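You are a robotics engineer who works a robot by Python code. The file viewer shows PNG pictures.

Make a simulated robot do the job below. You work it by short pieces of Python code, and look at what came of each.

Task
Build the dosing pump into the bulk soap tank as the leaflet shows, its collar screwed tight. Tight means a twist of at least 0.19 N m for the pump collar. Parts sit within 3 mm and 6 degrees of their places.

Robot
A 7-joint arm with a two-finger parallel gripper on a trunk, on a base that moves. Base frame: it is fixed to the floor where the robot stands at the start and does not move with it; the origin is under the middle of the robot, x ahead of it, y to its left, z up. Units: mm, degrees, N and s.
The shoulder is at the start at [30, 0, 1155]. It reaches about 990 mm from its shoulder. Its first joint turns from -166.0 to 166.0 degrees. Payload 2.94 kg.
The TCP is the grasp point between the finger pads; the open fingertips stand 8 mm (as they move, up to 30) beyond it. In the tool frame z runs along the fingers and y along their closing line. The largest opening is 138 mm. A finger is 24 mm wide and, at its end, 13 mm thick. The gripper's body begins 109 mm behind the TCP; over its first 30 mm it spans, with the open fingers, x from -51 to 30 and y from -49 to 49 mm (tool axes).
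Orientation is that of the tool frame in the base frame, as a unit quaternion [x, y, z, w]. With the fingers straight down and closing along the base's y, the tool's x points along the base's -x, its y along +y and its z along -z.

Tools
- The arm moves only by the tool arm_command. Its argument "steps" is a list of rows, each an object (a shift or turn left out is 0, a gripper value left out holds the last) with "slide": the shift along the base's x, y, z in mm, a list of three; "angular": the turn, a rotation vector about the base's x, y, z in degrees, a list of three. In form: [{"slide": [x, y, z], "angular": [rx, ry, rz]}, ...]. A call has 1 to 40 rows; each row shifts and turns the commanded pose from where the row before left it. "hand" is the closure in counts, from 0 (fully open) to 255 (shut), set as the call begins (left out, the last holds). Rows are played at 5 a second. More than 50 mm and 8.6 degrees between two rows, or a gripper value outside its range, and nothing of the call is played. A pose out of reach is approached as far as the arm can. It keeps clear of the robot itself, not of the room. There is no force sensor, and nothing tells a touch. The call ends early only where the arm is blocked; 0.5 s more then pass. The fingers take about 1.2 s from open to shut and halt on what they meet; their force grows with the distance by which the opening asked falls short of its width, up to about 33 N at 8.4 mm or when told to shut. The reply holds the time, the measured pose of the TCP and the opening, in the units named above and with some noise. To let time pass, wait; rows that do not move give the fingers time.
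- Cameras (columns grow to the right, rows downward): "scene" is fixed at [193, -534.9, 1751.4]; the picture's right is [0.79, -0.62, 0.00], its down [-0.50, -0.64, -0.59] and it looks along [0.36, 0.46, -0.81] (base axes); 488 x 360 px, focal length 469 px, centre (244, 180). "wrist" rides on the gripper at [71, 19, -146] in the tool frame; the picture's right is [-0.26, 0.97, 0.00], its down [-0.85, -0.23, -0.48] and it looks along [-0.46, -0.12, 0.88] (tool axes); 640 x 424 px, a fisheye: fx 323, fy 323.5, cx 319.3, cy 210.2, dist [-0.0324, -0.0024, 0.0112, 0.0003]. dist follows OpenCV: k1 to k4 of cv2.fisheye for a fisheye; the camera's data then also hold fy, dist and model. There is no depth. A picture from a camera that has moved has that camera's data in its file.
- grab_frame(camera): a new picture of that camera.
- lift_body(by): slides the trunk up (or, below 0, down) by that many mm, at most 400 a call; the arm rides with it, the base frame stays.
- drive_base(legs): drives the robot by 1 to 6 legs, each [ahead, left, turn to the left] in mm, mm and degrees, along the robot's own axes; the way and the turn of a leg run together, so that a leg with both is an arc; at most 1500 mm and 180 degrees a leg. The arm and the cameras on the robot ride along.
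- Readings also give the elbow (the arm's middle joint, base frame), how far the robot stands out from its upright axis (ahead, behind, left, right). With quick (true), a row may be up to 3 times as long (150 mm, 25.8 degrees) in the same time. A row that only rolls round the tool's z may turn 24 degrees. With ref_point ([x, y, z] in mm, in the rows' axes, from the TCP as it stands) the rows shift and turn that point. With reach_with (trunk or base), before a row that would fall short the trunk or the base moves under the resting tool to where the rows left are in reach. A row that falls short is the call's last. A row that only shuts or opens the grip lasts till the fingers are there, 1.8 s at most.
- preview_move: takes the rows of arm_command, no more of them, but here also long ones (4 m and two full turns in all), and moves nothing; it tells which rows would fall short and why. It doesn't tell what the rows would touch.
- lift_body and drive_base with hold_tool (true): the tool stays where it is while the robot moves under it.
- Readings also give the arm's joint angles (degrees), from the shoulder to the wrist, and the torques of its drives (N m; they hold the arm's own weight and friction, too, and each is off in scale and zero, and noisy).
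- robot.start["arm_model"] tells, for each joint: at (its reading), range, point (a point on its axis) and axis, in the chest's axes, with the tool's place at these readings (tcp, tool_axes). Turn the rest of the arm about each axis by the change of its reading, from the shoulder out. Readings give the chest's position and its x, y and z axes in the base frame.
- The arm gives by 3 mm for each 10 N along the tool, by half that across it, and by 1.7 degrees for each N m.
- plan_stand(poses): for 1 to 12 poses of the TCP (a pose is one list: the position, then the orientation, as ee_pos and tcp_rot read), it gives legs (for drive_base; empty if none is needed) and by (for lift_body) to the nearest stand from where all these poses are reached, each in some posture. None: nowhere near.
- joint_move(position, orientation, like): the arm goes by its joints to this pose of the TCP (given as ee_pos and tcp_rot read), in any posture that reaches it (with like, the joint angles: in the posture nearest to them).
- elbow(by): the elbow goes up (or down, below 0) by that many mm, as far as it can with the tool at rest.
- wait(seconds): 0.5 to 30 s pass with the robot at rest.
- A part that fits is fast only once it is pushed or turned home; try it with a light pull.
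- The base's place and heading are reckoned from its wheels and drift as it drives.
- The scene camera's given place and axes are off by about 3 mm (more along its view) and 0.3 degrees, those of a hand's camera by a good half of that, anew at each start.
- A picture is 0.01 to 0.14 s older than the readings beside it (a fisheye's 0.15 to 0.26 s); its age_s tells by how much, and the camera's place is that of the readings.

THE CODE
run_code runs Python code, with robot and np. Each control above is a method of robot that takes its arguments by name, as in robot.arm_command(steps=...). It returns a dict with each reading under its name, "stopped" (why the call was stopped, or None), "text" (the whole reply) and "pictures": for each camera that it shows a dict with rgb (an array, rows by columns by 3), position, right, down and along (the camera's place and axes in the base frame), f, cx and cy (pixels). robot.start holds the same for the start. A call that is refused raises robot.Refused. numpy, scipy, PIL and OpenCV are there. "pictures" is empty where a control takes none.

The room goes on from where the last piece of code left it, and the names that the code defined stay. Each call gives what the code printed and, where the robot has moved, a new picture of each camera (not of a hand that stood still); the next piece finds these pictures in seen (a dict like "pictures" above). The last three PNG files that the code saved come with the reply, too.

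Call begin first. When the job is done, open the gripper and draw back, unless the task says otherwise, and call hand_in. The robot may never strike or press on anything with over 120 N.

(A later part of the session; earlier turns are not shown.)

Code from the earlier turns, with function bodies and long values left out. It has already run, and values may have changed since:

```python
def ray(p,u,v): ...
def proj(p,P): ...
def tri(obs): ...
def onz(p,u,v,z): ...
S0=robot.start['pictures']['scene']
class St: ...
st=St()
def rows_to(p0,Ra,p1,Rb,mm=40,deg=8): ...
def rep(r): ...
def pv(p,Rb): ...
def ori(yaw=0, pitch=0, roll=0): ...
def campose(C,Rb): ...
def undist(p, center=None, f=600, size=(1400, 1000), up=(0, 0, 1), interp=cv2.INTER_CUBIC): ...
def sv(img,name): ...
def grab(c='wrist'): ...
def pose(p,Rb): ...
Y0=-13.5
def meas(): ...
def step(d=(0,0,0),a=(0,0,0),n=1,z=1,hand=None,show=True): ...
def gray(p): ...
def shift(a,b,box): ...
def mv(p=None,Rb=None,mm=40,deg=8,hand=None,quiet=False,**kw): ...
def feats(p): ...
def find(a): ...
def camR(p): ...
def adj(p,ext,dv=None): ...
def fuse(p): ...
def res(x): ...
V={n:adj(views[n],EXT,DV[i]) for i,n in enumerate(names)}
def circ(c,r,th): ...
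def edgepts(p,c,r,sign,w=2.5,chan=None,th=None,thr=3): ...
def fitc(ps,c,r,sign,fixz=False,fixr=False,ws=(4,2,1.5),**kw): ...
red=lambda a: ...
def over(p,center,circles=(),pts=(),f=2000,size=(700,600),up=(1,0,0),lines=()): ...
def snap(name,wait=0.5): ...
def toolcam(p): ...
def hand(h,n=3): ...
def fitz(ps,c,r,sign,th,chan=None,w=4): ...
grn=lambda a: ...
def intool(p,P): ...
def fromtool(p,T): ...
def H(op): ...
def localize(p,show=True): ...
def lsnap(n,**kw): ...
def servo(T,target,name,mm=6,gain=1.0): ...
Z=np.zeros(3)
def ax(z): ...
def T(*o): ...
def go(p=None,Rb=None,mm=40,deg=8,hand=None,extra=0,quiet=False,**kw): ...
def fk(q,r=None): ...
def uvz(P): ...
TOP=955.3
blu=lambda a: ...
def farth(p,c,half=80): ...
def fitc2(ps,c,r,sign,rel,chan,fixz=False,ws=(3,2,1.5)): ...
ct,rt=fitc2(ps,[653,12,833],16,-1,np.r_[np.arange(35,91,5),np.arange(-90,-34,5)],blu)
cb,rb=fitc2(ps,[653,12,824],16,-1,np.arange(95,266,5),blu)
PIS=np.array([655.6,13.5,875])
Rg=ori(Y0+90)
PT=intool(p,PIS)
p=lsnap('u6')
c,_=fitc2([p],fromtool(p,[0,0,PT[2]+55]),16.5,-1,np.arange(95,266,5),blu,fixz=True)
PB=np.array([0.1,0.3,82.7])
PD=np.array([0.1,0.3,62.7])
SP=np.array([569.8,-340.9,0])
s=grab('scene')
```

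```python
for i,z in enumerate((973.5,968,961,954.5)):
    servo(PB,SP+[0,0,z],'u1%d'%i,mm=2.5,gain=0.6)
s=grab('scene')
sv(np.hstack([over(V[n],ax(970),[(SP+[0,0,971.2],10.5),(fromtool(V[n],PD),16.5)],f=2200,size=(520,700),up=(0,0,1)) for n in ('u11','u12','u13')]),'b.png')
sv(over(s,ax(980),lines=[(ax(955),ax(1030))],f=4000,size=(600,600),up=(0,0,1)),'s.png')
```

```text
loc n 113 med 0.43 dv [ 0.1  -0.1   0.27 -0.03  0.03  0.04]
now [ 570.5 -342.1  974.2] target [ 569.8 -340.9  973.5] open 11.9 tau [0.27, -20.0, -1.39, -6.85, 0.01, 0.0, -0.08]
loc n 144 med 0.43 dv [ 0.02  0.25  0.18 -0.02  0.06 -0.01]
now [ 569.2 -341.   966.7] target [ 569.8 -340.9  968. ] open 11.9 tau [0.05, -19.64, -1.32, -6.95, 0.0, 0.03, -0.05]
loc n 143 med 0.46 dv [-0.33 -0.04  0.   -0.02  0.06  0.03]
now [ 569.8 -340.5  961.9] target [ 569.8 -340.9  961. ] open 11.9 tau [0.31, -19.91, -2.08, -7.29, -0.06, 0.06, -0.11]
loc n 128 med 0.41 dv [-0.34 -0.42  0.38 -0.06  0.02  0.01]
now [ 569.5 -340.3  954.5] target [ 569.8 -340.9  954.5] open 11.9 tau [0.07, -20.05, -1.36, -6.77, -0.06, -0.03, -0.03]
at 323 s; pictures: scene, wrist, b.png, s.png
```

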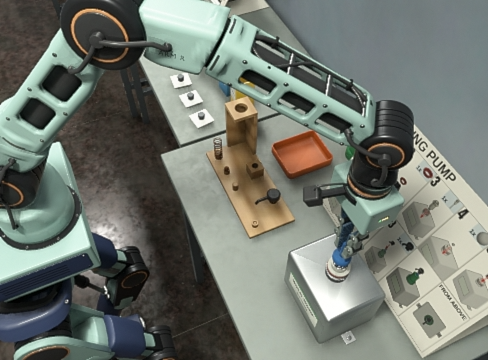

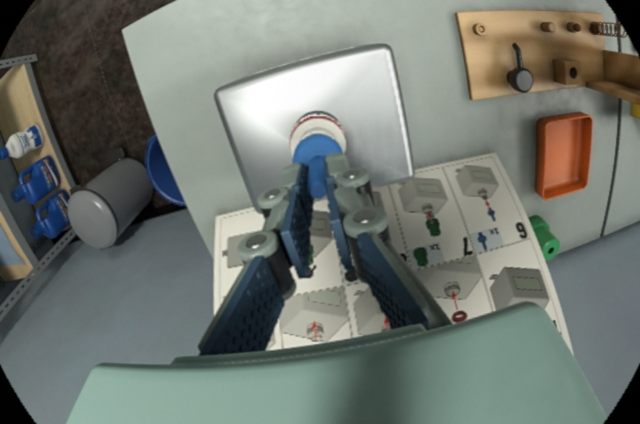

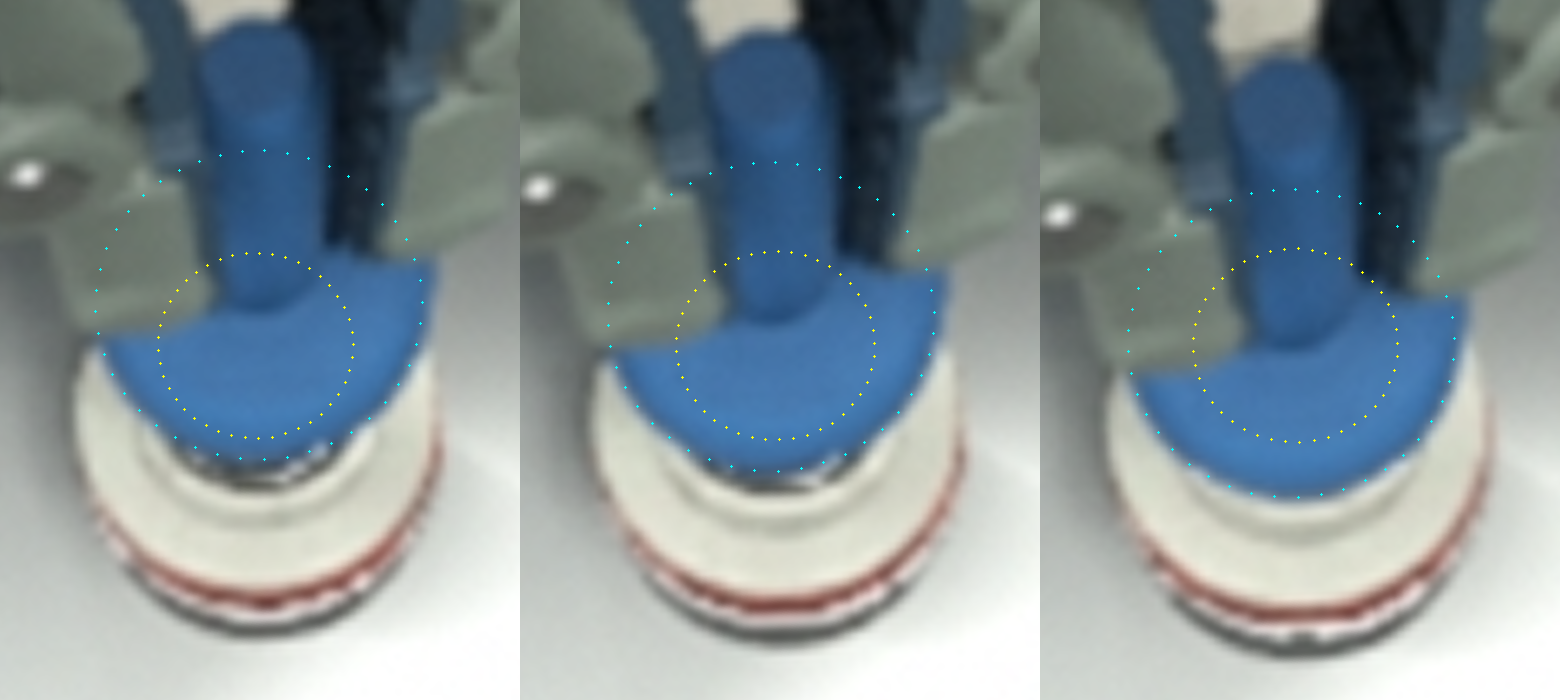

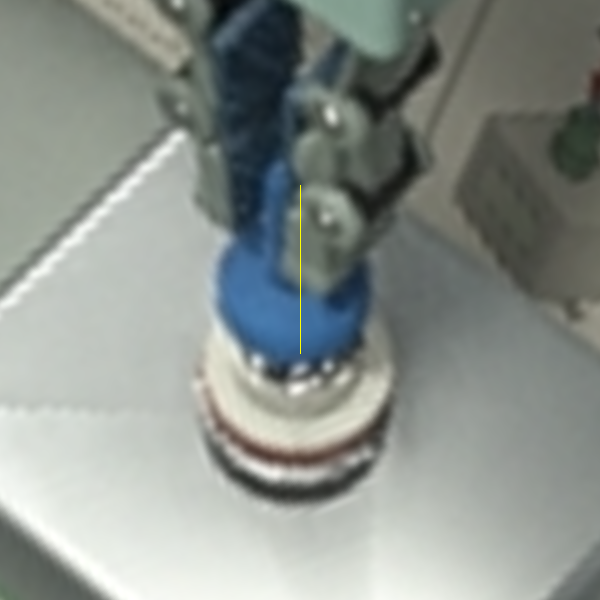

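```python
servo(PB,SP+[-0.3,-0.1,952.3],'u14',mm=1.5,gain=0.6)
servo(PB,SP+[-0.3,-0.1,951.2],'u15',mm=1.5,gain=0.6)
hand(H(20),4); hand(H(60),3)
mv(st.p+[0,0,45],mm=10); a=lsnap('u16')
mv([510,-326,1060],ori(Y0,35),mm=20); b=lsnap('u17'); print(st.r['joint angles'])
ps=[a,b]
cb2,_=fitc2(ps,ax(972),16.5,-1,np.arange(95,266,5),blu)
sv(np.hstack([over(V[n],ax(985),[(ax(TOP),15),(cb2,16.5),(ax(1027),4.5)],f=2000,size=(700,800),up=(0,0,1)) for n in ('u16','u17')]),'b.png')
```

```text
loc n 126 med 0.39 dv [ 0.54 -0.25  0.24 -0.1   0.03 -0.01]
now [ 569.3 -340.1  952.5] target [ 569.5 -341.   952.3] open 11.9 tau [0.21, -19.34, -1.75, -6.67, 0.01, -0.04, -0.08]
loc n 136 med 0.44 dv [-0.03  0.47  0.04  0.02  0.03 -0.08]
now [ 569.7 -341.1  952.4] target [ 569.5 -341.   951.2] open 11.9 tau [0.48, -18.51, -2.15, -6.33, -0.13, -0.22, -0.05]
hand 218 opening 20.1 [568.7, -340.9, 1033.3]
hand 144 opening 60.2 [568.7, -340.9, 1033.4]
t 329.5 pos [570.4, -340.8, 1079.5] err [ 3.2 -0.6 -0. ] rot err [-0.11  0.01  0.06] open 60.2 stop None
loc n 135 med 0.37 dv [ 0.05 -0.09 -0.36  0.01  0.03 -0.11]
t 331.5 pos [512.1, -328.6, 1058.5] err [ 2.1 -2.6 -1.5] rot err [-0.08 -0.04 -0.01] open 60.2 stop None
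loc n 101 med 0.4 dv [ 0.33  0.09  0.01 -0.04 -0.05 -0.04]
[50.0, 13.6, 1.6, 119.9, 51.6, 32.6, -89.6]
c [ 569.75 -340.58  973.02] d 33.08 n 70 mad 0.1
at 332 s; pictures: scene, wrist, b.png
```

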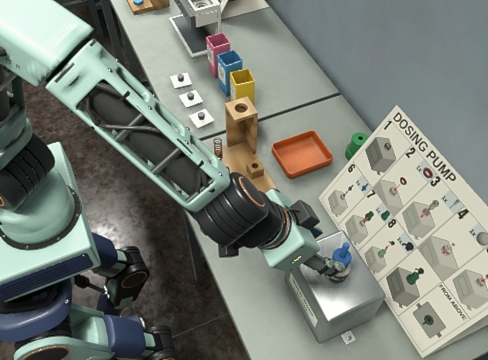

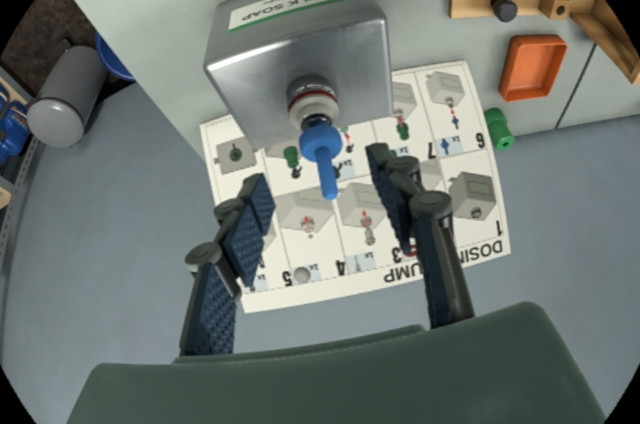

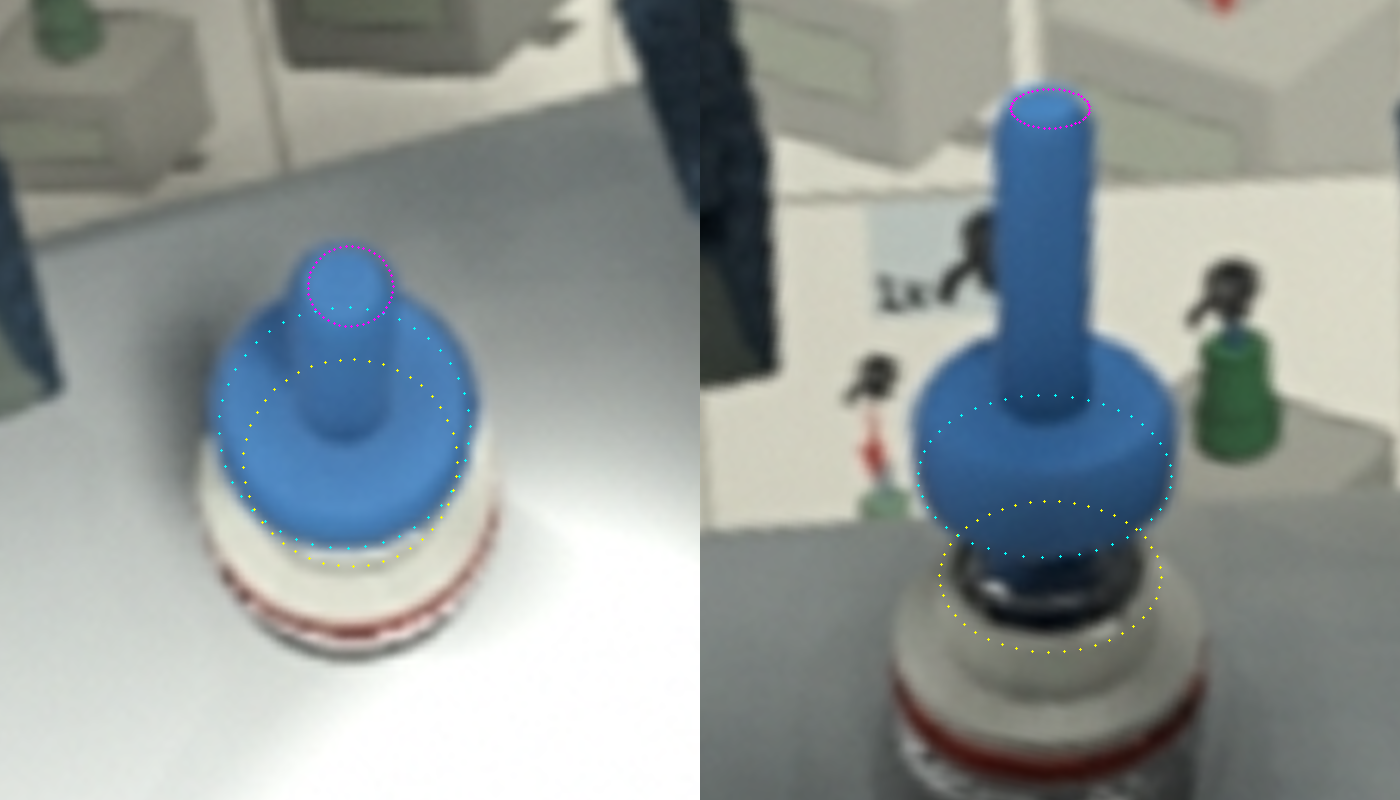

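```python
X,e=tri([(S0,397.5,105),(V['b4'],240,354)]); print('leaflet top-left',X,e,uvz(X))
X,e=tri([(S0,319,199),(V['b4'],196,159)]); print('leaflet bottom-left',X,e,uvz(X))
COL=np.array([907.6,-97.9,849.5]); print(uvz(COL))
mv([520,-280,1110],ori(Y0,20),mm=20)
mv([680,-30,1080],ori(Y0,15),hand=H(66))
mv([820,-50,980],ori(Y0,15),mm=25); a=lsnap('c0')
mv([880,-85,930],ori(Y0-8,14),mm=15); b=lsnap('c1'); print(st.r['joint angles'])
ps=[a,b,V['r0'],V['h255'],V['r4'],V['r8']]
CT,rt=fitc2(ps,COL,21,-1,np.arange(-85,86,5),grn)
CH,rh=fitc2(ps,CT,6.5,+1,np.arange(0,360,10),lambda a:a[...,1])
CB,rb=fitc2(ps,COL-[0,0,68],26,-1,np.arange(100,261,5),grn)
sv(np.hstack([over(V[n],COL-[0,0,30],[(CT,rt),(CH,rh),(CB,rb),(CB+[0,0,25],rb)],f=1800,size=(700,800),up=(0,0,1)) for n in ('c0','c1')]),'b.png')
```

```text
leaflet top-left [ 882.3 -177.4 1046.5] [0.7, 0.7] [ 899.05398   33.76071 1046.5    ]
leaflet bottom-left [ 736.6 -142.4  783.9] [0.7, 0.7] [749.25408  33.73062 783.9    ]
[905.06643 116.94732 849.5    ]
t 333.2 pos [521.2, -279.7, 1109.0] err [ 1.2  0.3 -1. ] rot err [-0.15  0.07 -0.17] open 60.2 stop None
t 335.4 pos [681.3, -31.4, 1080.4] err [ 1.3 -1.4  0.4] rot err [ 0.01 -0.28 -0.05] open 66.1 stop None
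t 337.3 pos [822.3, -50.8, 978.2] err [ 2.3 -0.8 -1.8] rot err [0.17 0.17 0.08] open 66.1 stop None
loc n 51 med 0.68 dv [-0.59 -0.77  0.45  0.04  0.12  0.03]
t 339.7 pos [883.9, -87.3, 928.9] err [ 3.9 -2.3 -1.1] rot err [0.28 0.04 0.4 ] open 66.1 stop None
loc n 9 med 0.26 dv [-0.52  0.12  0.67 -0.01  0.1  -0.05]
[-1.3, 59.2, 3.1, 56.0, -6.4, 51.2, 13.8]
c [907.25 -98.03 849.41] d 41.28 n 210 mad 0.4
c [907.68 -98.52 850.15] d 12.57 n 216 mad 0.34
c [907.85 -98.88 781.19] d 53.5 n 198 mad 0.27
at 340 s; pictures: scene, wrist, b.png
```

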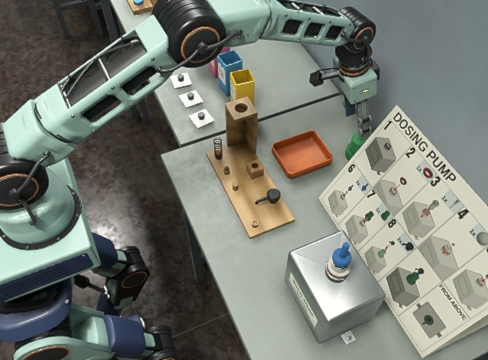

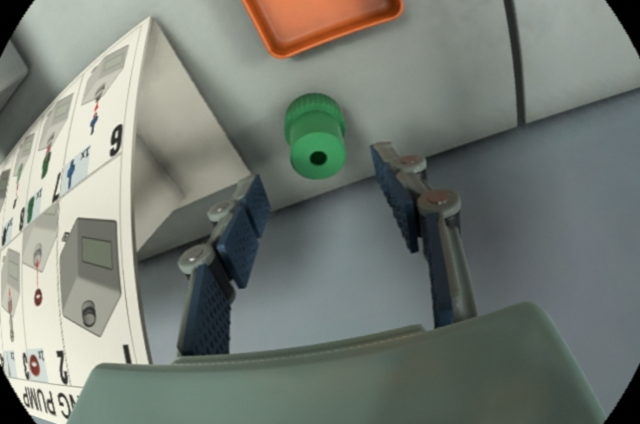

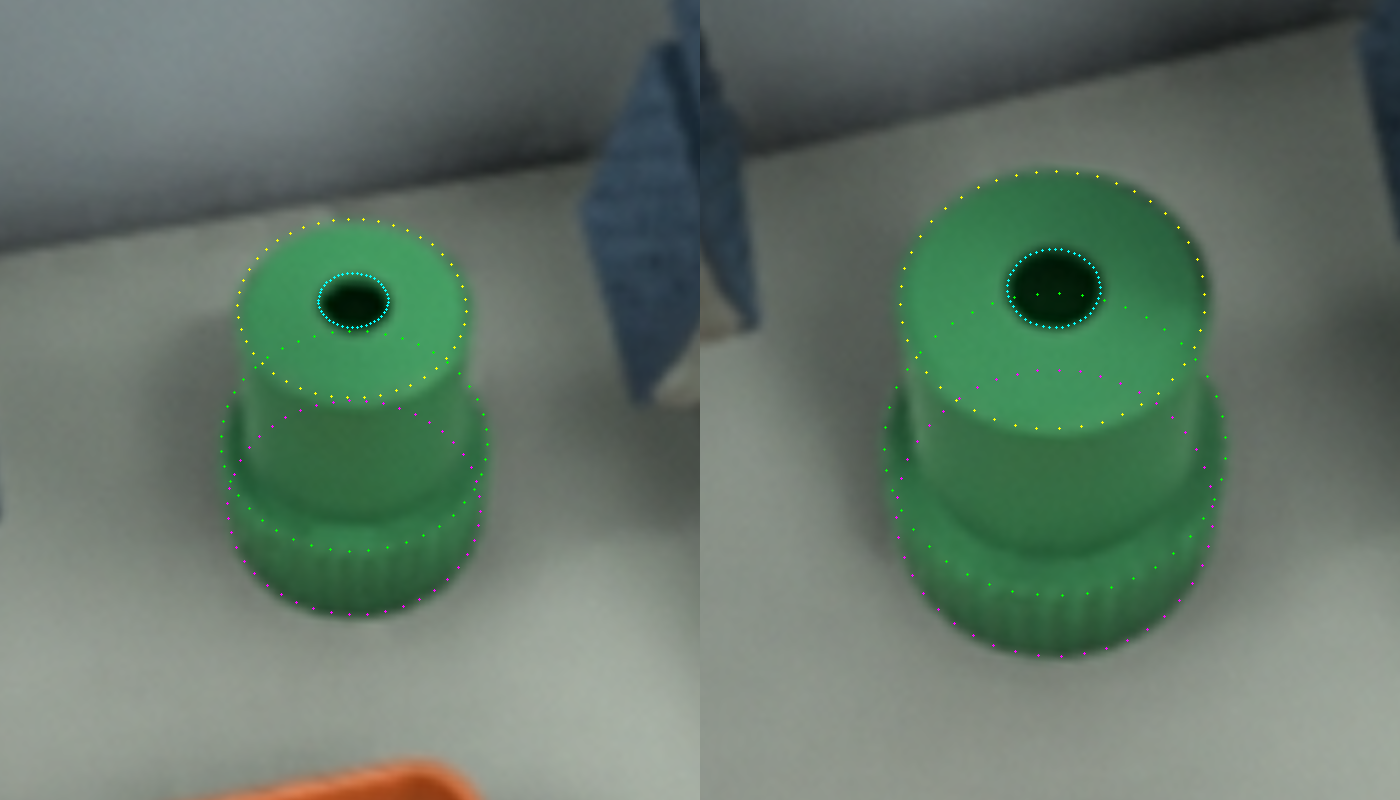

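```python
COL=np.array([907.6,-98.4,850.]); Rc=ori(Y0-8,13); GT=np.array([0,0,15.])
st.v=V['c1']
mv(COL+[0,0,25]-Rc.apply(GT)+[-3,2,0],Rc,mm=10); st.v=lsnap('c2')
servo(GT,COL+[0,0,3],'c3',mm=6,gain=0.8)
p=st.v
c,_=fitc2([p],COL,6.4,+1,np.arange(0,360,10),lambda a:a[...,1],fixz=True)
sv(np.hstack([over(V[n],COL-[0,0,30],[(COL,21),(COL,6.4),(COL-[0,0,69],26.7)],f=1500,size=(700,800),up=(0,0,1)) for n in ('c2','c3')]),'b.png')
print(st.r['joint angles'])
```

```text
t 341.8 pos [904.3, -97.0, 889.4] err [ 2.8 -1.8 -0.2] rot err [-0.01  0.04  0.28] open 66.1 stop None
few matches 4
few matches 1
now [908.1 -99.1 851.1] target [907.6 -98.4 853. ] open 66.1 tau [-0.22, -26.97, -0.16, -7.34, -0.05, -0.36, -0.09]
c [908.49 -98.72 850.  ] d 12.95 n 36 mad 0.01
[-1.2, 70.8, 2.9, 43.3, -6.3, 53.3, 12.9]
at 344 s; pictures: scene, wrist, b.png
```

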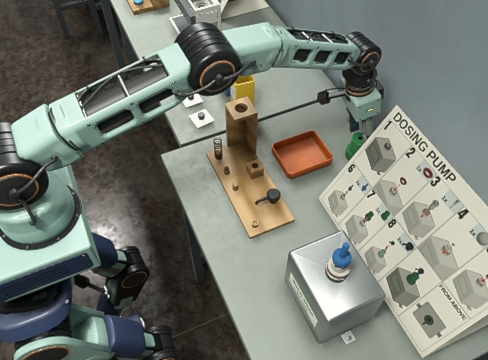

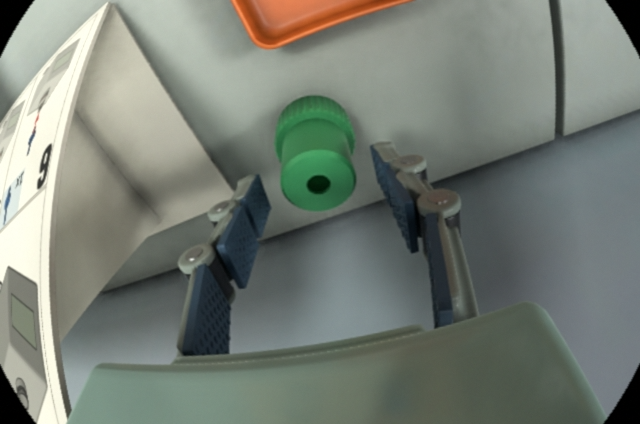

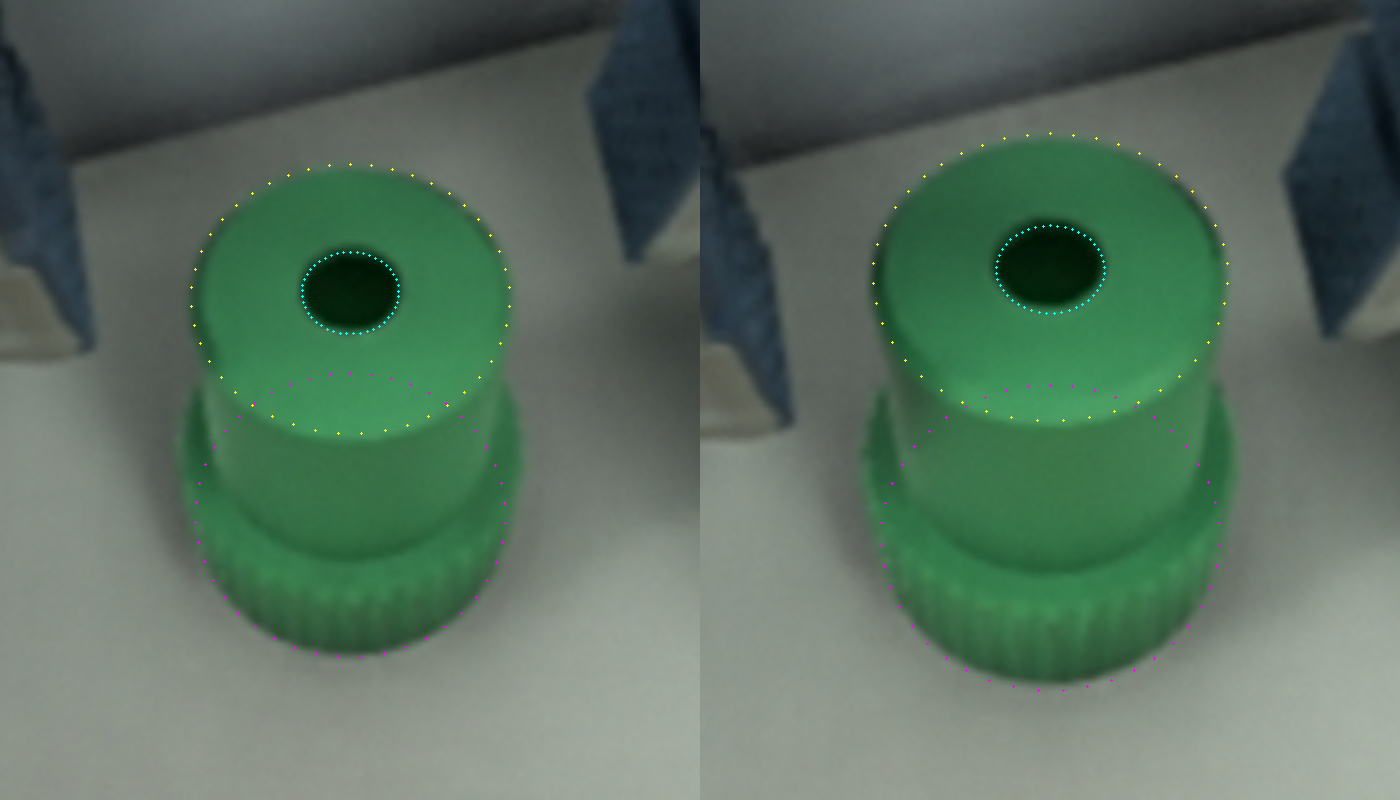

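```python
mv(st.p+[0.3,0.2,-15],mm=5)
hand(H(48),3); hand(H(35),4)
p=snap('c4'); print(p['ee'],st.r['joint torques'])
c,_=fitc2([p],COL,6.4,+1,np.arange(0,360,10),lambda a:a[...,1],fixz=True); CTt=intool(p,c)
c2,_=fitc2([p],COL-[0,0,69],26.7,-1,np.arange(110,251,5),grn,fixz=True); CBt=intool(p,c2); print(CTt,CBt)
mv(st.p+[0,0,20],mm=5)
mv(st.p+[-15,12,80],mm=15)
p=snap('c5'); print(p['open'])
sv(np.hstack([over(V[n],fromtool(V[n],CTt)-[0,0,30],[(fromtool(V[n],CTt),21),(fromtool(V[n],CTt),6.4),(fromtool(V[n],CBt),26.7)],f=1500,size=(700,800),up=(0,0,1)) for n in ('c4','c5')]),'b.png')
```

```text
t 345.1 pos [905.1, -95.2, 851.2] err [ 2.9 -0.5 -1.6] rot err [-0.01  0.04  0.28] open 66.1 stop None
hand 166 opening 48.2 [905.6, -95.5, 851.4]
hand 190 opening 42.9 [905.6, -95.4, 851.5]
[905.28429406 -95.28951045 851.00224344] [0.11, -26.92, -0.47, -7.17, -0.06, -0.44, -0.08]
c [908.69 -96.18 850.  ] d 12.98 n 36 mad 0.09
c [908.83 -96.29 781.  ] d 53.42 n 29 mad 0.1
[-3.18824244  0.40353648  1.76053997] [12.09711541  0.42409134 69.04642227]
t 349.0 pos [905.5, -95.3, 871.1] err [ 3.3 -0.6 -1.7] rot err [-0.03 -0.09  0.26] open 42.9 stop None
t 350.7 pos [890.3, -84.0, 950.9] err [ 3.1 -1.3 -1.9] rot err [-0.01  0.04  0.28] open 42.9 stop None
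42.9
at 351 s; pictures: scene, wrist, b.png
```

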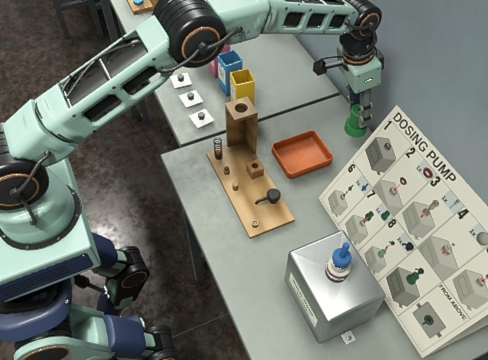

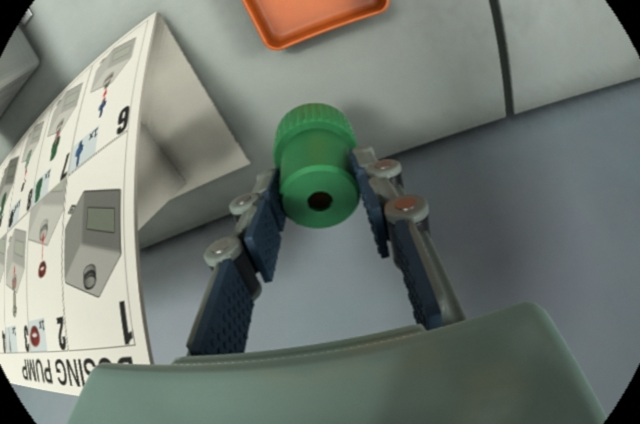

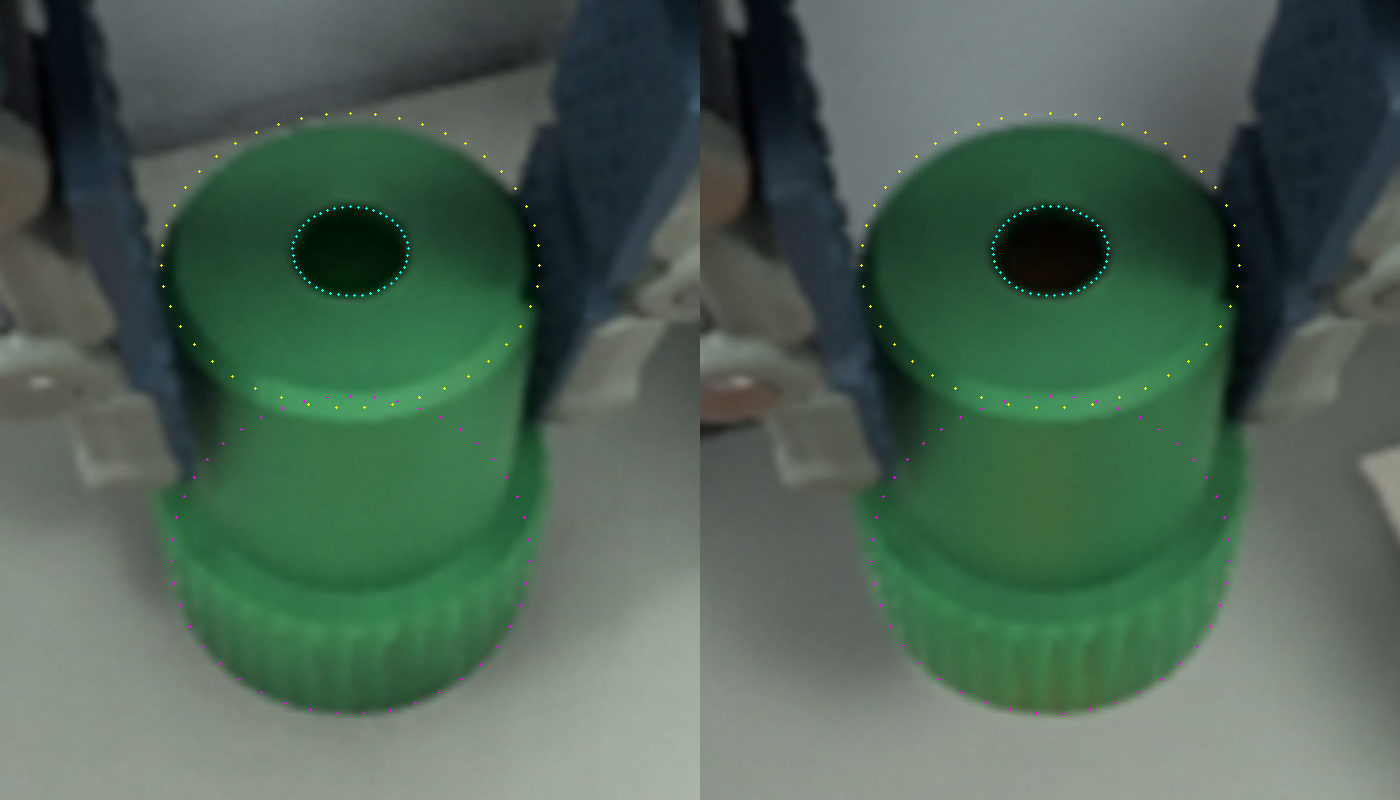

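```python
Rc=ori(Y0,12.9); SP=np.array([569.4,-340.8,0])
mv([780,-30,1060],Rc,mm=20)
mv([620,-120,1130],mm=25)
mv(SP+[0,0,1060]-Rc.apply(CBt)+[-2.5,1.2,0],mm=25)
st.v=lsnap('c6'); print(fromtool(st.v,CBt),fromtool(st.v,CTt))
servo(CBt,SP+[0,0,1035],'c7',mm=6,gain=0.8); print(fromtool(st.v,CTt))
sv(np.hstack([over(V[n],SP+[0,0,1030],[(fromtool(V[n],CTt),6.4),(fromtool(V[n],CBt),26.7),(SP+[0,0,973],16.5),(SP+[0,0,1027],4.5)],f=1400,size=(700,800),up=(0,0,1)) for n in ('c6','c7')]),'b.png')
```

```text
t 353.6 pos [780.2, -31.7, 1058.6] err [ 0.2 -1.7 -1.4] rot err [0.36 0.02 0.13] open 42.9 stop None
t 355.8 pos [623.3, -121.1, 1127.7] err [ 3.3 -1.1 -2.3] rot err [-0.07  0.3   0.08] open 42.9 stop None
t 358.3 pos [565.5, -339.3, 1128.6] err [ 2.2 -0.1 -1.4] rot err [-0.01 -0.05  0.21] open 42.9 stop None
loc n 92 med 0.36 dv [ 0.63 -0.02 -0.21 -0.07  0.   -0.15]
[ 570.1399002  -340.23874115 1059.0747791 ] [ 570.07243591 -340.23231924 1128.07498164]
loc n 101 med 0.38 dv [-0.04 -0.69 -0.38 -0.08  0.08 -0.14]
now [ 568.9 -341.  1034.1] target [ 569.4 -340.8 1035. ] open 42.9 tau [0.01, -17.76, -0.9, -7.6, 0.26, -0.27, -0.18]
[ 568.89003847 -340.95536607 1103.13585909]
at 361 s; pictures: scene, wrist, b.png
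```

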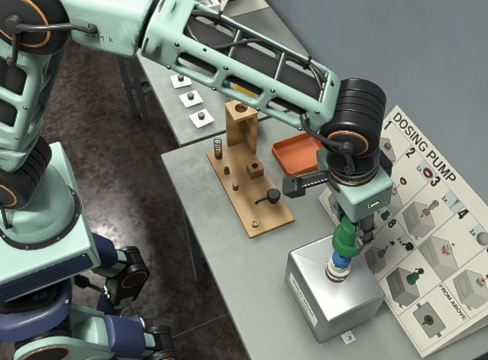

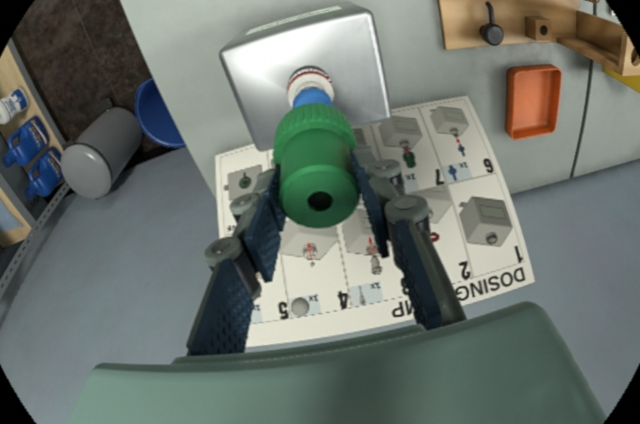

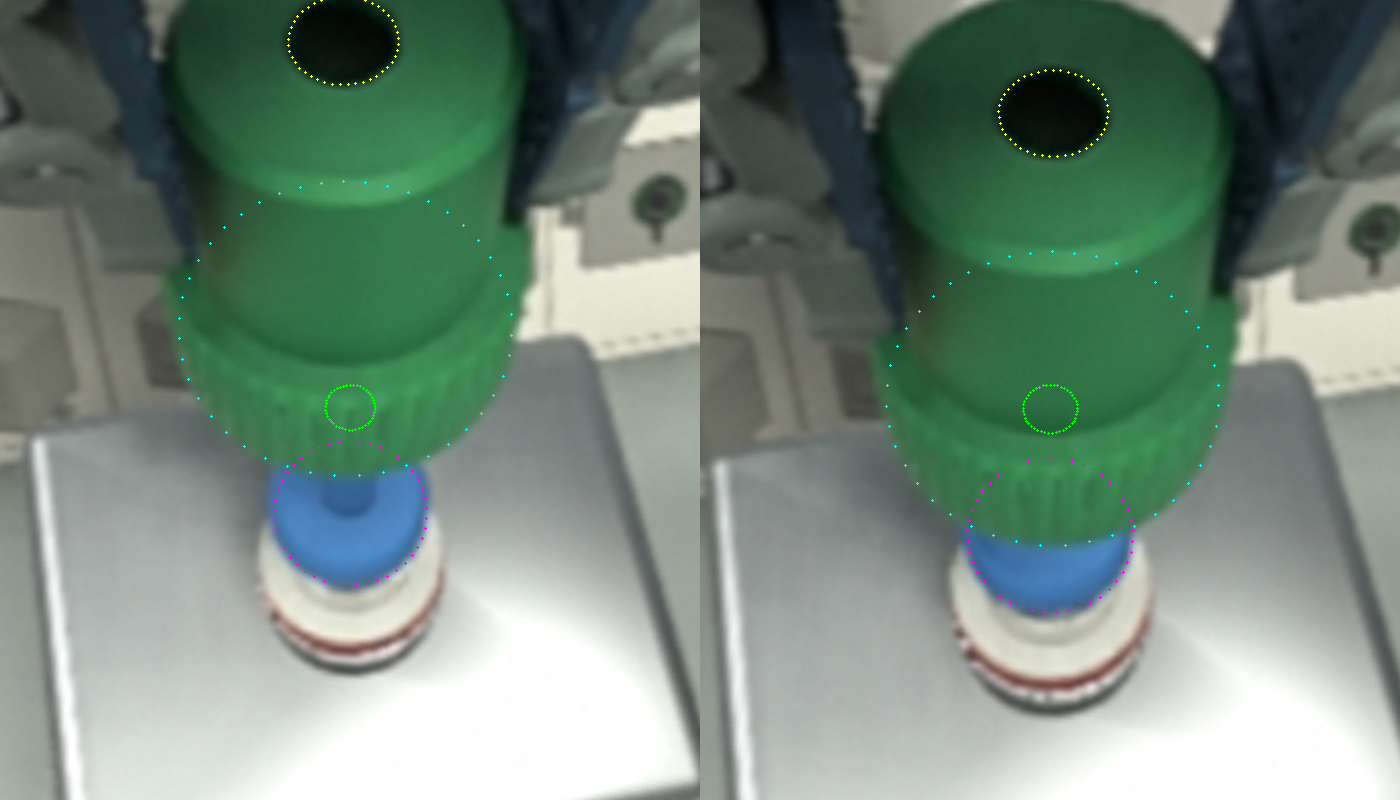

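```python
SPc=np.array([569.6,-340.6,0])
for i,z in enumerate((1000,978,968)):
    servo(CBt,SPc+[0,0,z],'c1%d'%i,mm=6,gain=0.7)
for i,z in enumerate((963,958)):
    servo(CBt,SPc+[0,0,z],'c2%d'%i,mm=2,gain=0.7)
sv(np.hstack([over(V[n],fromtool(V[n],CTt)-[0,0,35],[(fromtool(V[n],CTt),6.4),(fromtool(V[n],CBt),26.7),(SP+[0,0,1027],4.5)],f=1300,size=(520,800),up=(0,0,1)) for n in ('c12','c20','c21')]),'b.png')
```

```text
loc n 108 med 0.41 dv [ 0.38 -0.17 -0.01 -0.06  0.05 -0.11]
now [ 569.4 -340.4  999.4] target [ 569.6 -340.6 1000. ] open 42.9 tau [0.12, -17.71, -0.73, -7.6, 0.18, -0.31, -0.12]
loc n 108 med 0.4 dv [ 0.23 -0.62 -0.17 -0.07  0.01 -0.09]
now [ 569.6 -340.2  978.5] target [ 569.6 -340.6  978. ] open 42.9 tau [0.14, -18.14, -0.61, -7.14, 0.24, -0.31, -0.14]
loc n 121 med 0.4 dv [-0.22 -0.06  0.45 -0.06  0.05  0.01]
now [ 570.3 -341.1  967.9] target [ 569.6 -340.6  968. ] open 42.9 tau [0.08, -17.64, -0.7, -6.96, 0.21, -0.29, -0.07]
loc n 109 med 0.49 dv [-0.4  -0.51 -0.09 -0.03  0.11 -0.12]
now [ 569.8 -340.7  963.6] target [ 569.6 -340.6  963. ] open 42.9 tau [-0.2, -18.16, -0.73, -6.78, 0.2, -0.31, -0.01]
loc n 129 med 0.5 dv [-0.13 -0.11 -0.19 -0.05  0.   -0.02]
now [ 568.9 -340.5  957.7] target [ 569.6 -340.6  958. ] open 42.9 tau [-0.14, -18.19, -0.48, -7.15, 0.19, -0.27, -0.09]
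at 368 s; pictures: scene, wrist, b.png
```

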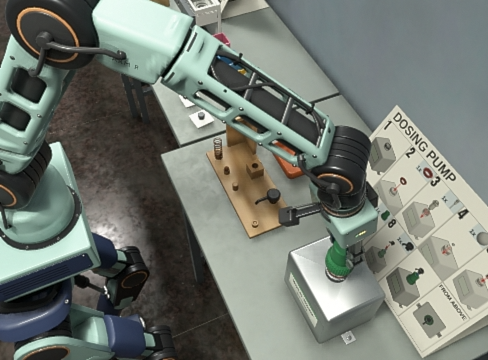

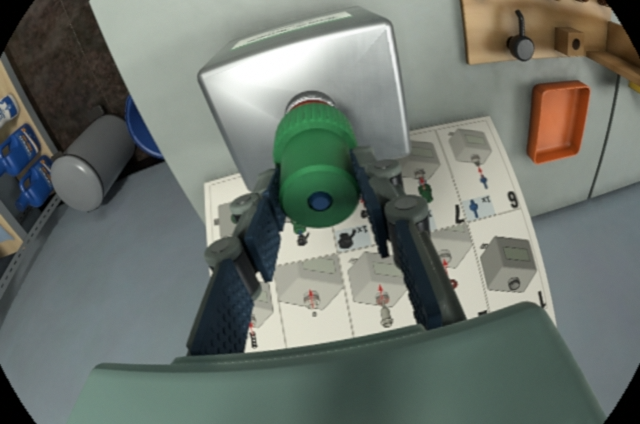

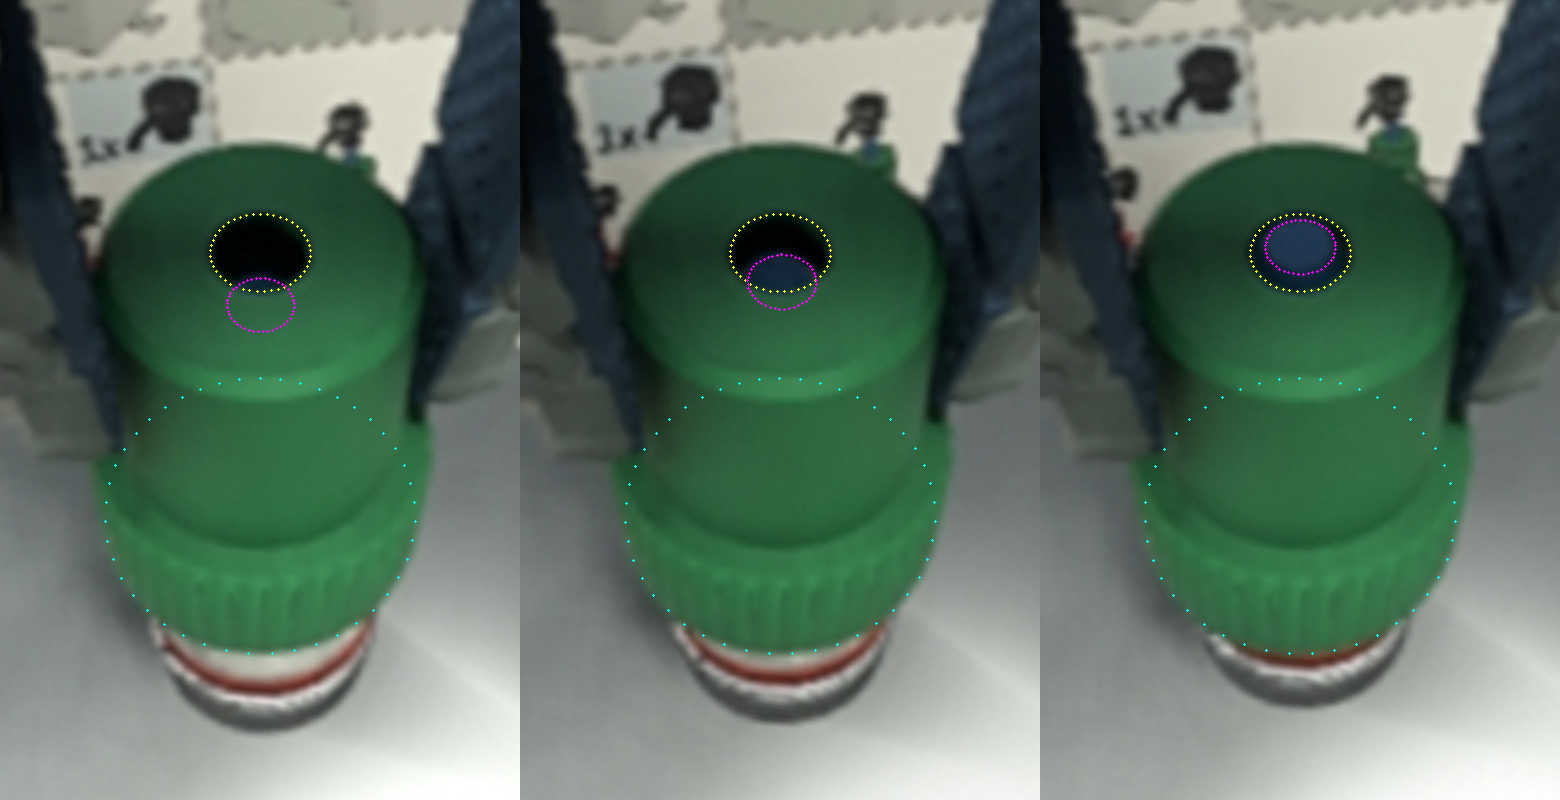

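```python
AXN=np.array([569.0,-341.0,0])
def tau(n=4):
    t=[]
    for i in range(n):
        st.r=robot.arm_command(steps=[{'slide':[0,0,0]}]); t.append(st.r['joint torques'])
    return np.mean(t,0)
t0=tau(); print(t0.round(2))
for i,z in enumerate((948,942,938,935,932,929)):
    servo(CBt,AXN+[0,0,z],'c3%d'%i,mm=2,gain=0.6)
    d=tau(3)-t0; print('   dtau',d.round(2),'Fz~',round(d[1]/0.56,1),round(d[3]/0.3,1))
    if d[1]>2.2: break
last='c3%d'%i
sv(np.hstack([over(V[n],fromtool(V[n],CTt)-[0,0,35],[(fromtool(V[n],CTt),6.4),(fromtool(V[n],CBt),26.7),(SP+[0,0,1027],4.5)],f=1300,size=(520,800),up=(0,0,1)) for n in ('c30','c31',last)]),'b.png')
```

```text
[  0.04 -18.17  -0.6   -7.07   0.18  -0.3   -0.06]
loc n 119 med 0.41 dv [ 0.14  0.36 -0.62 -0.03  0.05 -0.06]
now [ 568.3 -341.5  947.5] target [ 569. -341.  948.] open 42.9 tau [-0.4, -18.43, -0.38, -6.93, 0.12, -0.27, -0.15]
   dtau [-0.09 -0.24  0.3   0.14 -0.02 -0.02 -0.01] Fz~ -0.4 0.5
loc n 118 med 0.43 dv [ 0.04 -1.24 -0.17 -0.15  0.05 -0.15]
now [ 569.3 -341.7  942.3] target [ 569. -341.  942.] open 42.9 tau [0.03, -18.43, -0.6, -6.98, 0.2, -0.28, -0.11]
   dtau [-0.16 -0.09  0.04  0.36  0.05  0.01 -0.01] Fz~ -0.2 1.2
loc n 113 med 0.41 dv [ 0.14 -0.08 -0.08 -0.06  0.02 -0.05]
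now [ 568.8 -341.3  938.5] target [ 569. -341.  938.] open 42.9 tau [-0.08, -18.3, -1.01, -6.34, 0.11, -0.35, -0.07]
   dtau [ 0.04 -0.13 -0.1   0.27  0.01  0.02 -0.07] Fz~ -0.2 0.9
loc n 111 med 0.38 dv [-0.78 -0.88 -0.39 -0.05  0.12 -0.1 ]
now [ 568.5 -340.9  934.3] target [ 569. -341.  935.] open 42.9 tau [-0.19, -18.34, -0.42, -6.64, 0.2, -0.29, -0.01]
   dtau [-0.03 -0.28 -0.05  0.26 -0.   -0.    0.02] Fz~ -0.5 0.9
loc n 108 med 0.44 dv [-0.74 -1.11  0.04 -0.08  0.08 -0.07]
now [ 569.2 -341.3  932.9] target [ 569. -341.  932.] open 42.9 tau [-0.06, -19.08, -0.27, -6.58, 0.18, -0.49, -0.07]
   dtau [-0.1  -0.52 -0.03 -0.02  0.02 -0.11 -0.02] Fz~ -0.9 -0.1
loc n 111 med 0.48 dv [-0.27 -0.95 -0.02 -0.06  0.05 -0.06]
now [ 568.8 -341.   931.7] target [ 569. -341.  929.] open 42.9 tau [-0.24, -15.39, -0.58, -6.14, 0.12, -0.94, -0.1]
   dtau [-0.3   2.74  0.46  0.96  0.01 -0.62 -0.04] Fz~ 4.9 3.2
at 383 s; pictures: scene, wrist, b.png
```

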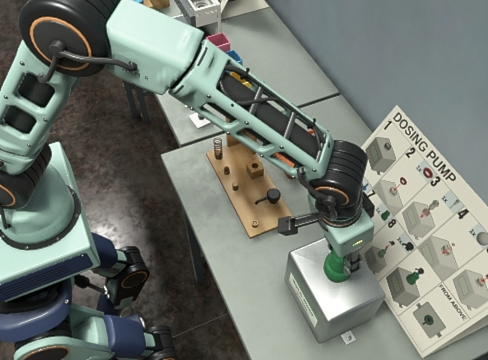

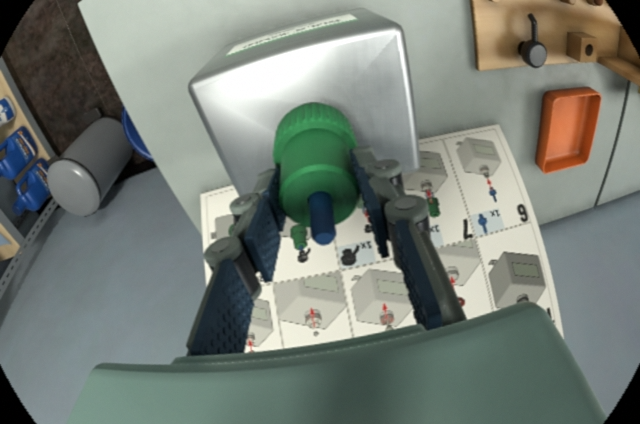

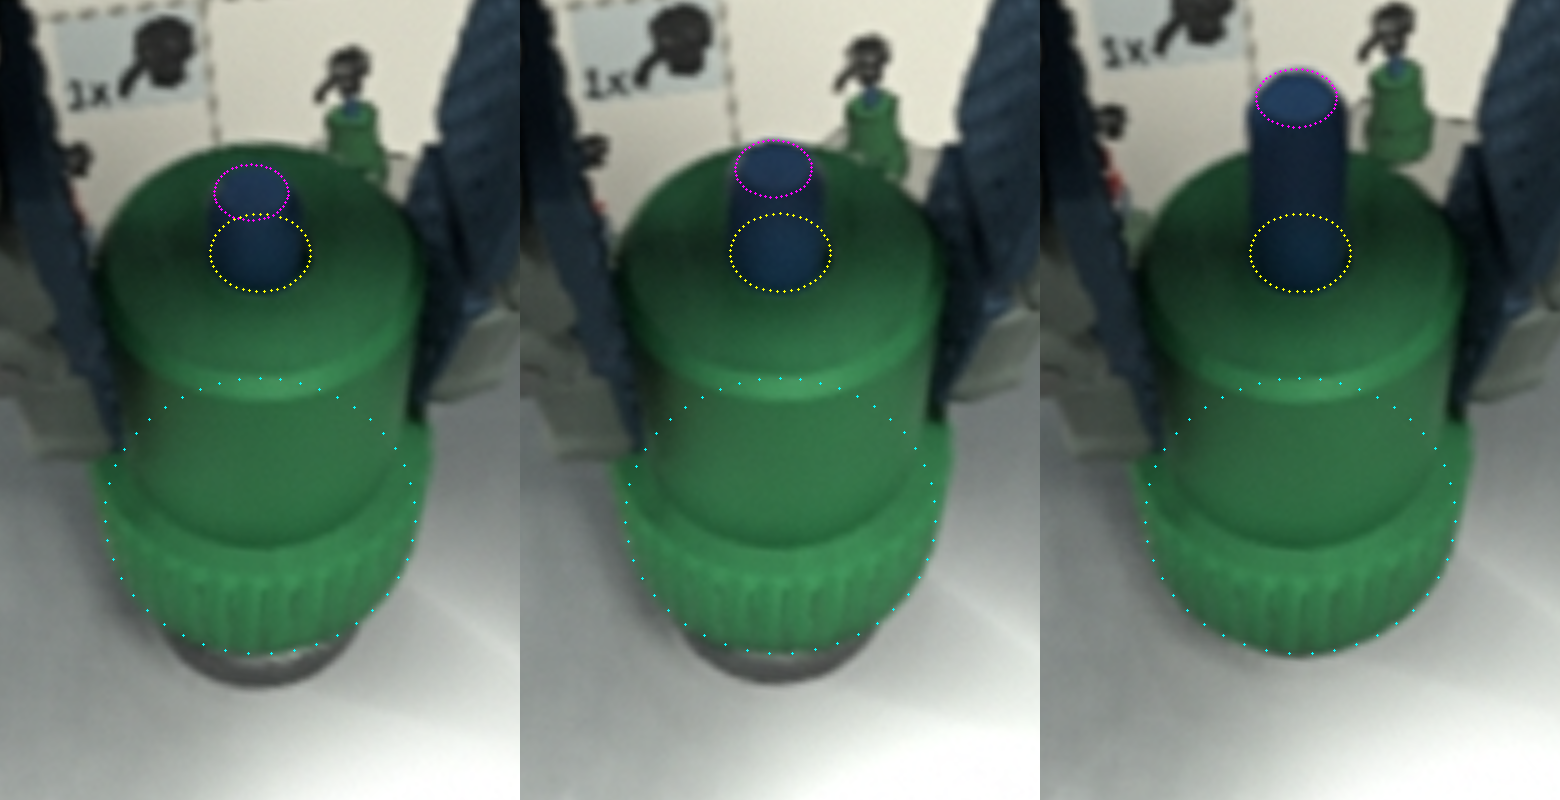

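```python
mv(st.p+[0,0,1.5],mm=2,quiet=True)
hand(H(52),4); hand(H(66),2)
mv(st.p+[-6,1.5,55],mm=10)
mv([515,-326,1060],ori(Y0,33),mm=15); a=lsnap('c40')
mv(AXN+[-2,1,1075],ori(Y0),mm=15); b=lsnap('c41')
mv(AXN+[-2,1,1075],ori(Y0+120)); c=lsnap('c42'); print(st.r['joint angles'],st.r['text'])
ps=[a,b,c]
cb3,rb3=fitc2(ps,AXN+[0,0,932.5],26.7,-1,np.arange(110,251,5),grn)
ct3,rt3=fitc2(ps,AXN+[0,0,1000.5],21,-1,np.arange(-85,86,5),grn)
sv(np.hstack([over(V[n],AXN+[0,0,975],[(cb3,rb3),(ct3,rt3),(SP+[0,0,1027],4.5)],f=1500,size=(520,800),up=(0,0,1)) for n in ('c40','c41','c42')]),'b.png')
```

```text
hand 159 opening 51.5 [564.9, -340.5, 1000.2]
hand 133 opening 65.6 [566.7, -340.8, 999.8]
t 387.3 pos [558.7, -338.9, 1055.5] err [ 1.4 -1.8 -1.1] rot err [-0.01 -0.05  0.21] open 65.6 stop None
t 388.4 pos [516.6, -327.3, 1058.3] err [ 1.6 -1.3 -1.7] rot err [-0.01 -0.22  0.09] open 65.6 stop None
loc n 84 med 0.46 dv [-0.32 -0.02  0.57  0.09 -0.02 -0.02]
t 390.6 pos [569.8, -339.6, 1073.0] err [ 2.8  0.4 -2. ] rot err [0.25 0.2  0.17] open 65.6 stop None
loc n 123 med 0.39 dv [-0.87 -0.46  0.48 -0.08  0.07 -0.06]
t 394.9 pos [570.0, -340.3, 1074.2] err [ 3.  -0.3 -0.8] rot err [-0.16 -0.02  0.08] open 65.6 stop None
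loc n 145 med 0.34 dv [-0.39 -0.67 -0.   -0.05  0.11 -0.03]
[46.7, 34.1, 22.7, 79.0, -13.5, 69.5, -142.8] clock: 395.4
ee_pos: [569.9, -340.3, 1073.9]
tcp_rot: [0.802, -0.598, 0.001, 0.001]
opening: 65.6
joint angles: [46.7, 34.1, 22.7, 79.0, -13.5, 69.5, -142.8]
joint torques: [-0.17, -19.65, 1.59, -7.23, -0.08, 0.0, -0.07]
elbow: [298.9, -134.5, 1436.6]
trunk travel left (down, up): [-376.0, 78.0]
robot x, y, heading: [147.1, 61.7, -13.5]
stands out: [562.0, 283.0, 283.0, 390.0]
chest position: [145.5, 62.9, 1156.8]
chest axes: [[0.9729, -0.2312, 0.0], [0.2312, 0.9729, 0.0], [0.0, 0.0, 1.0]]
c [ 569.18 -340.94  929.78] d 52.0 n 87 mad 0.2
c [ 568.59 -341.16  998.58] d 42.2 n 99 mad 0.2
at 395 s; pictures: scene, wrist, b.png
```

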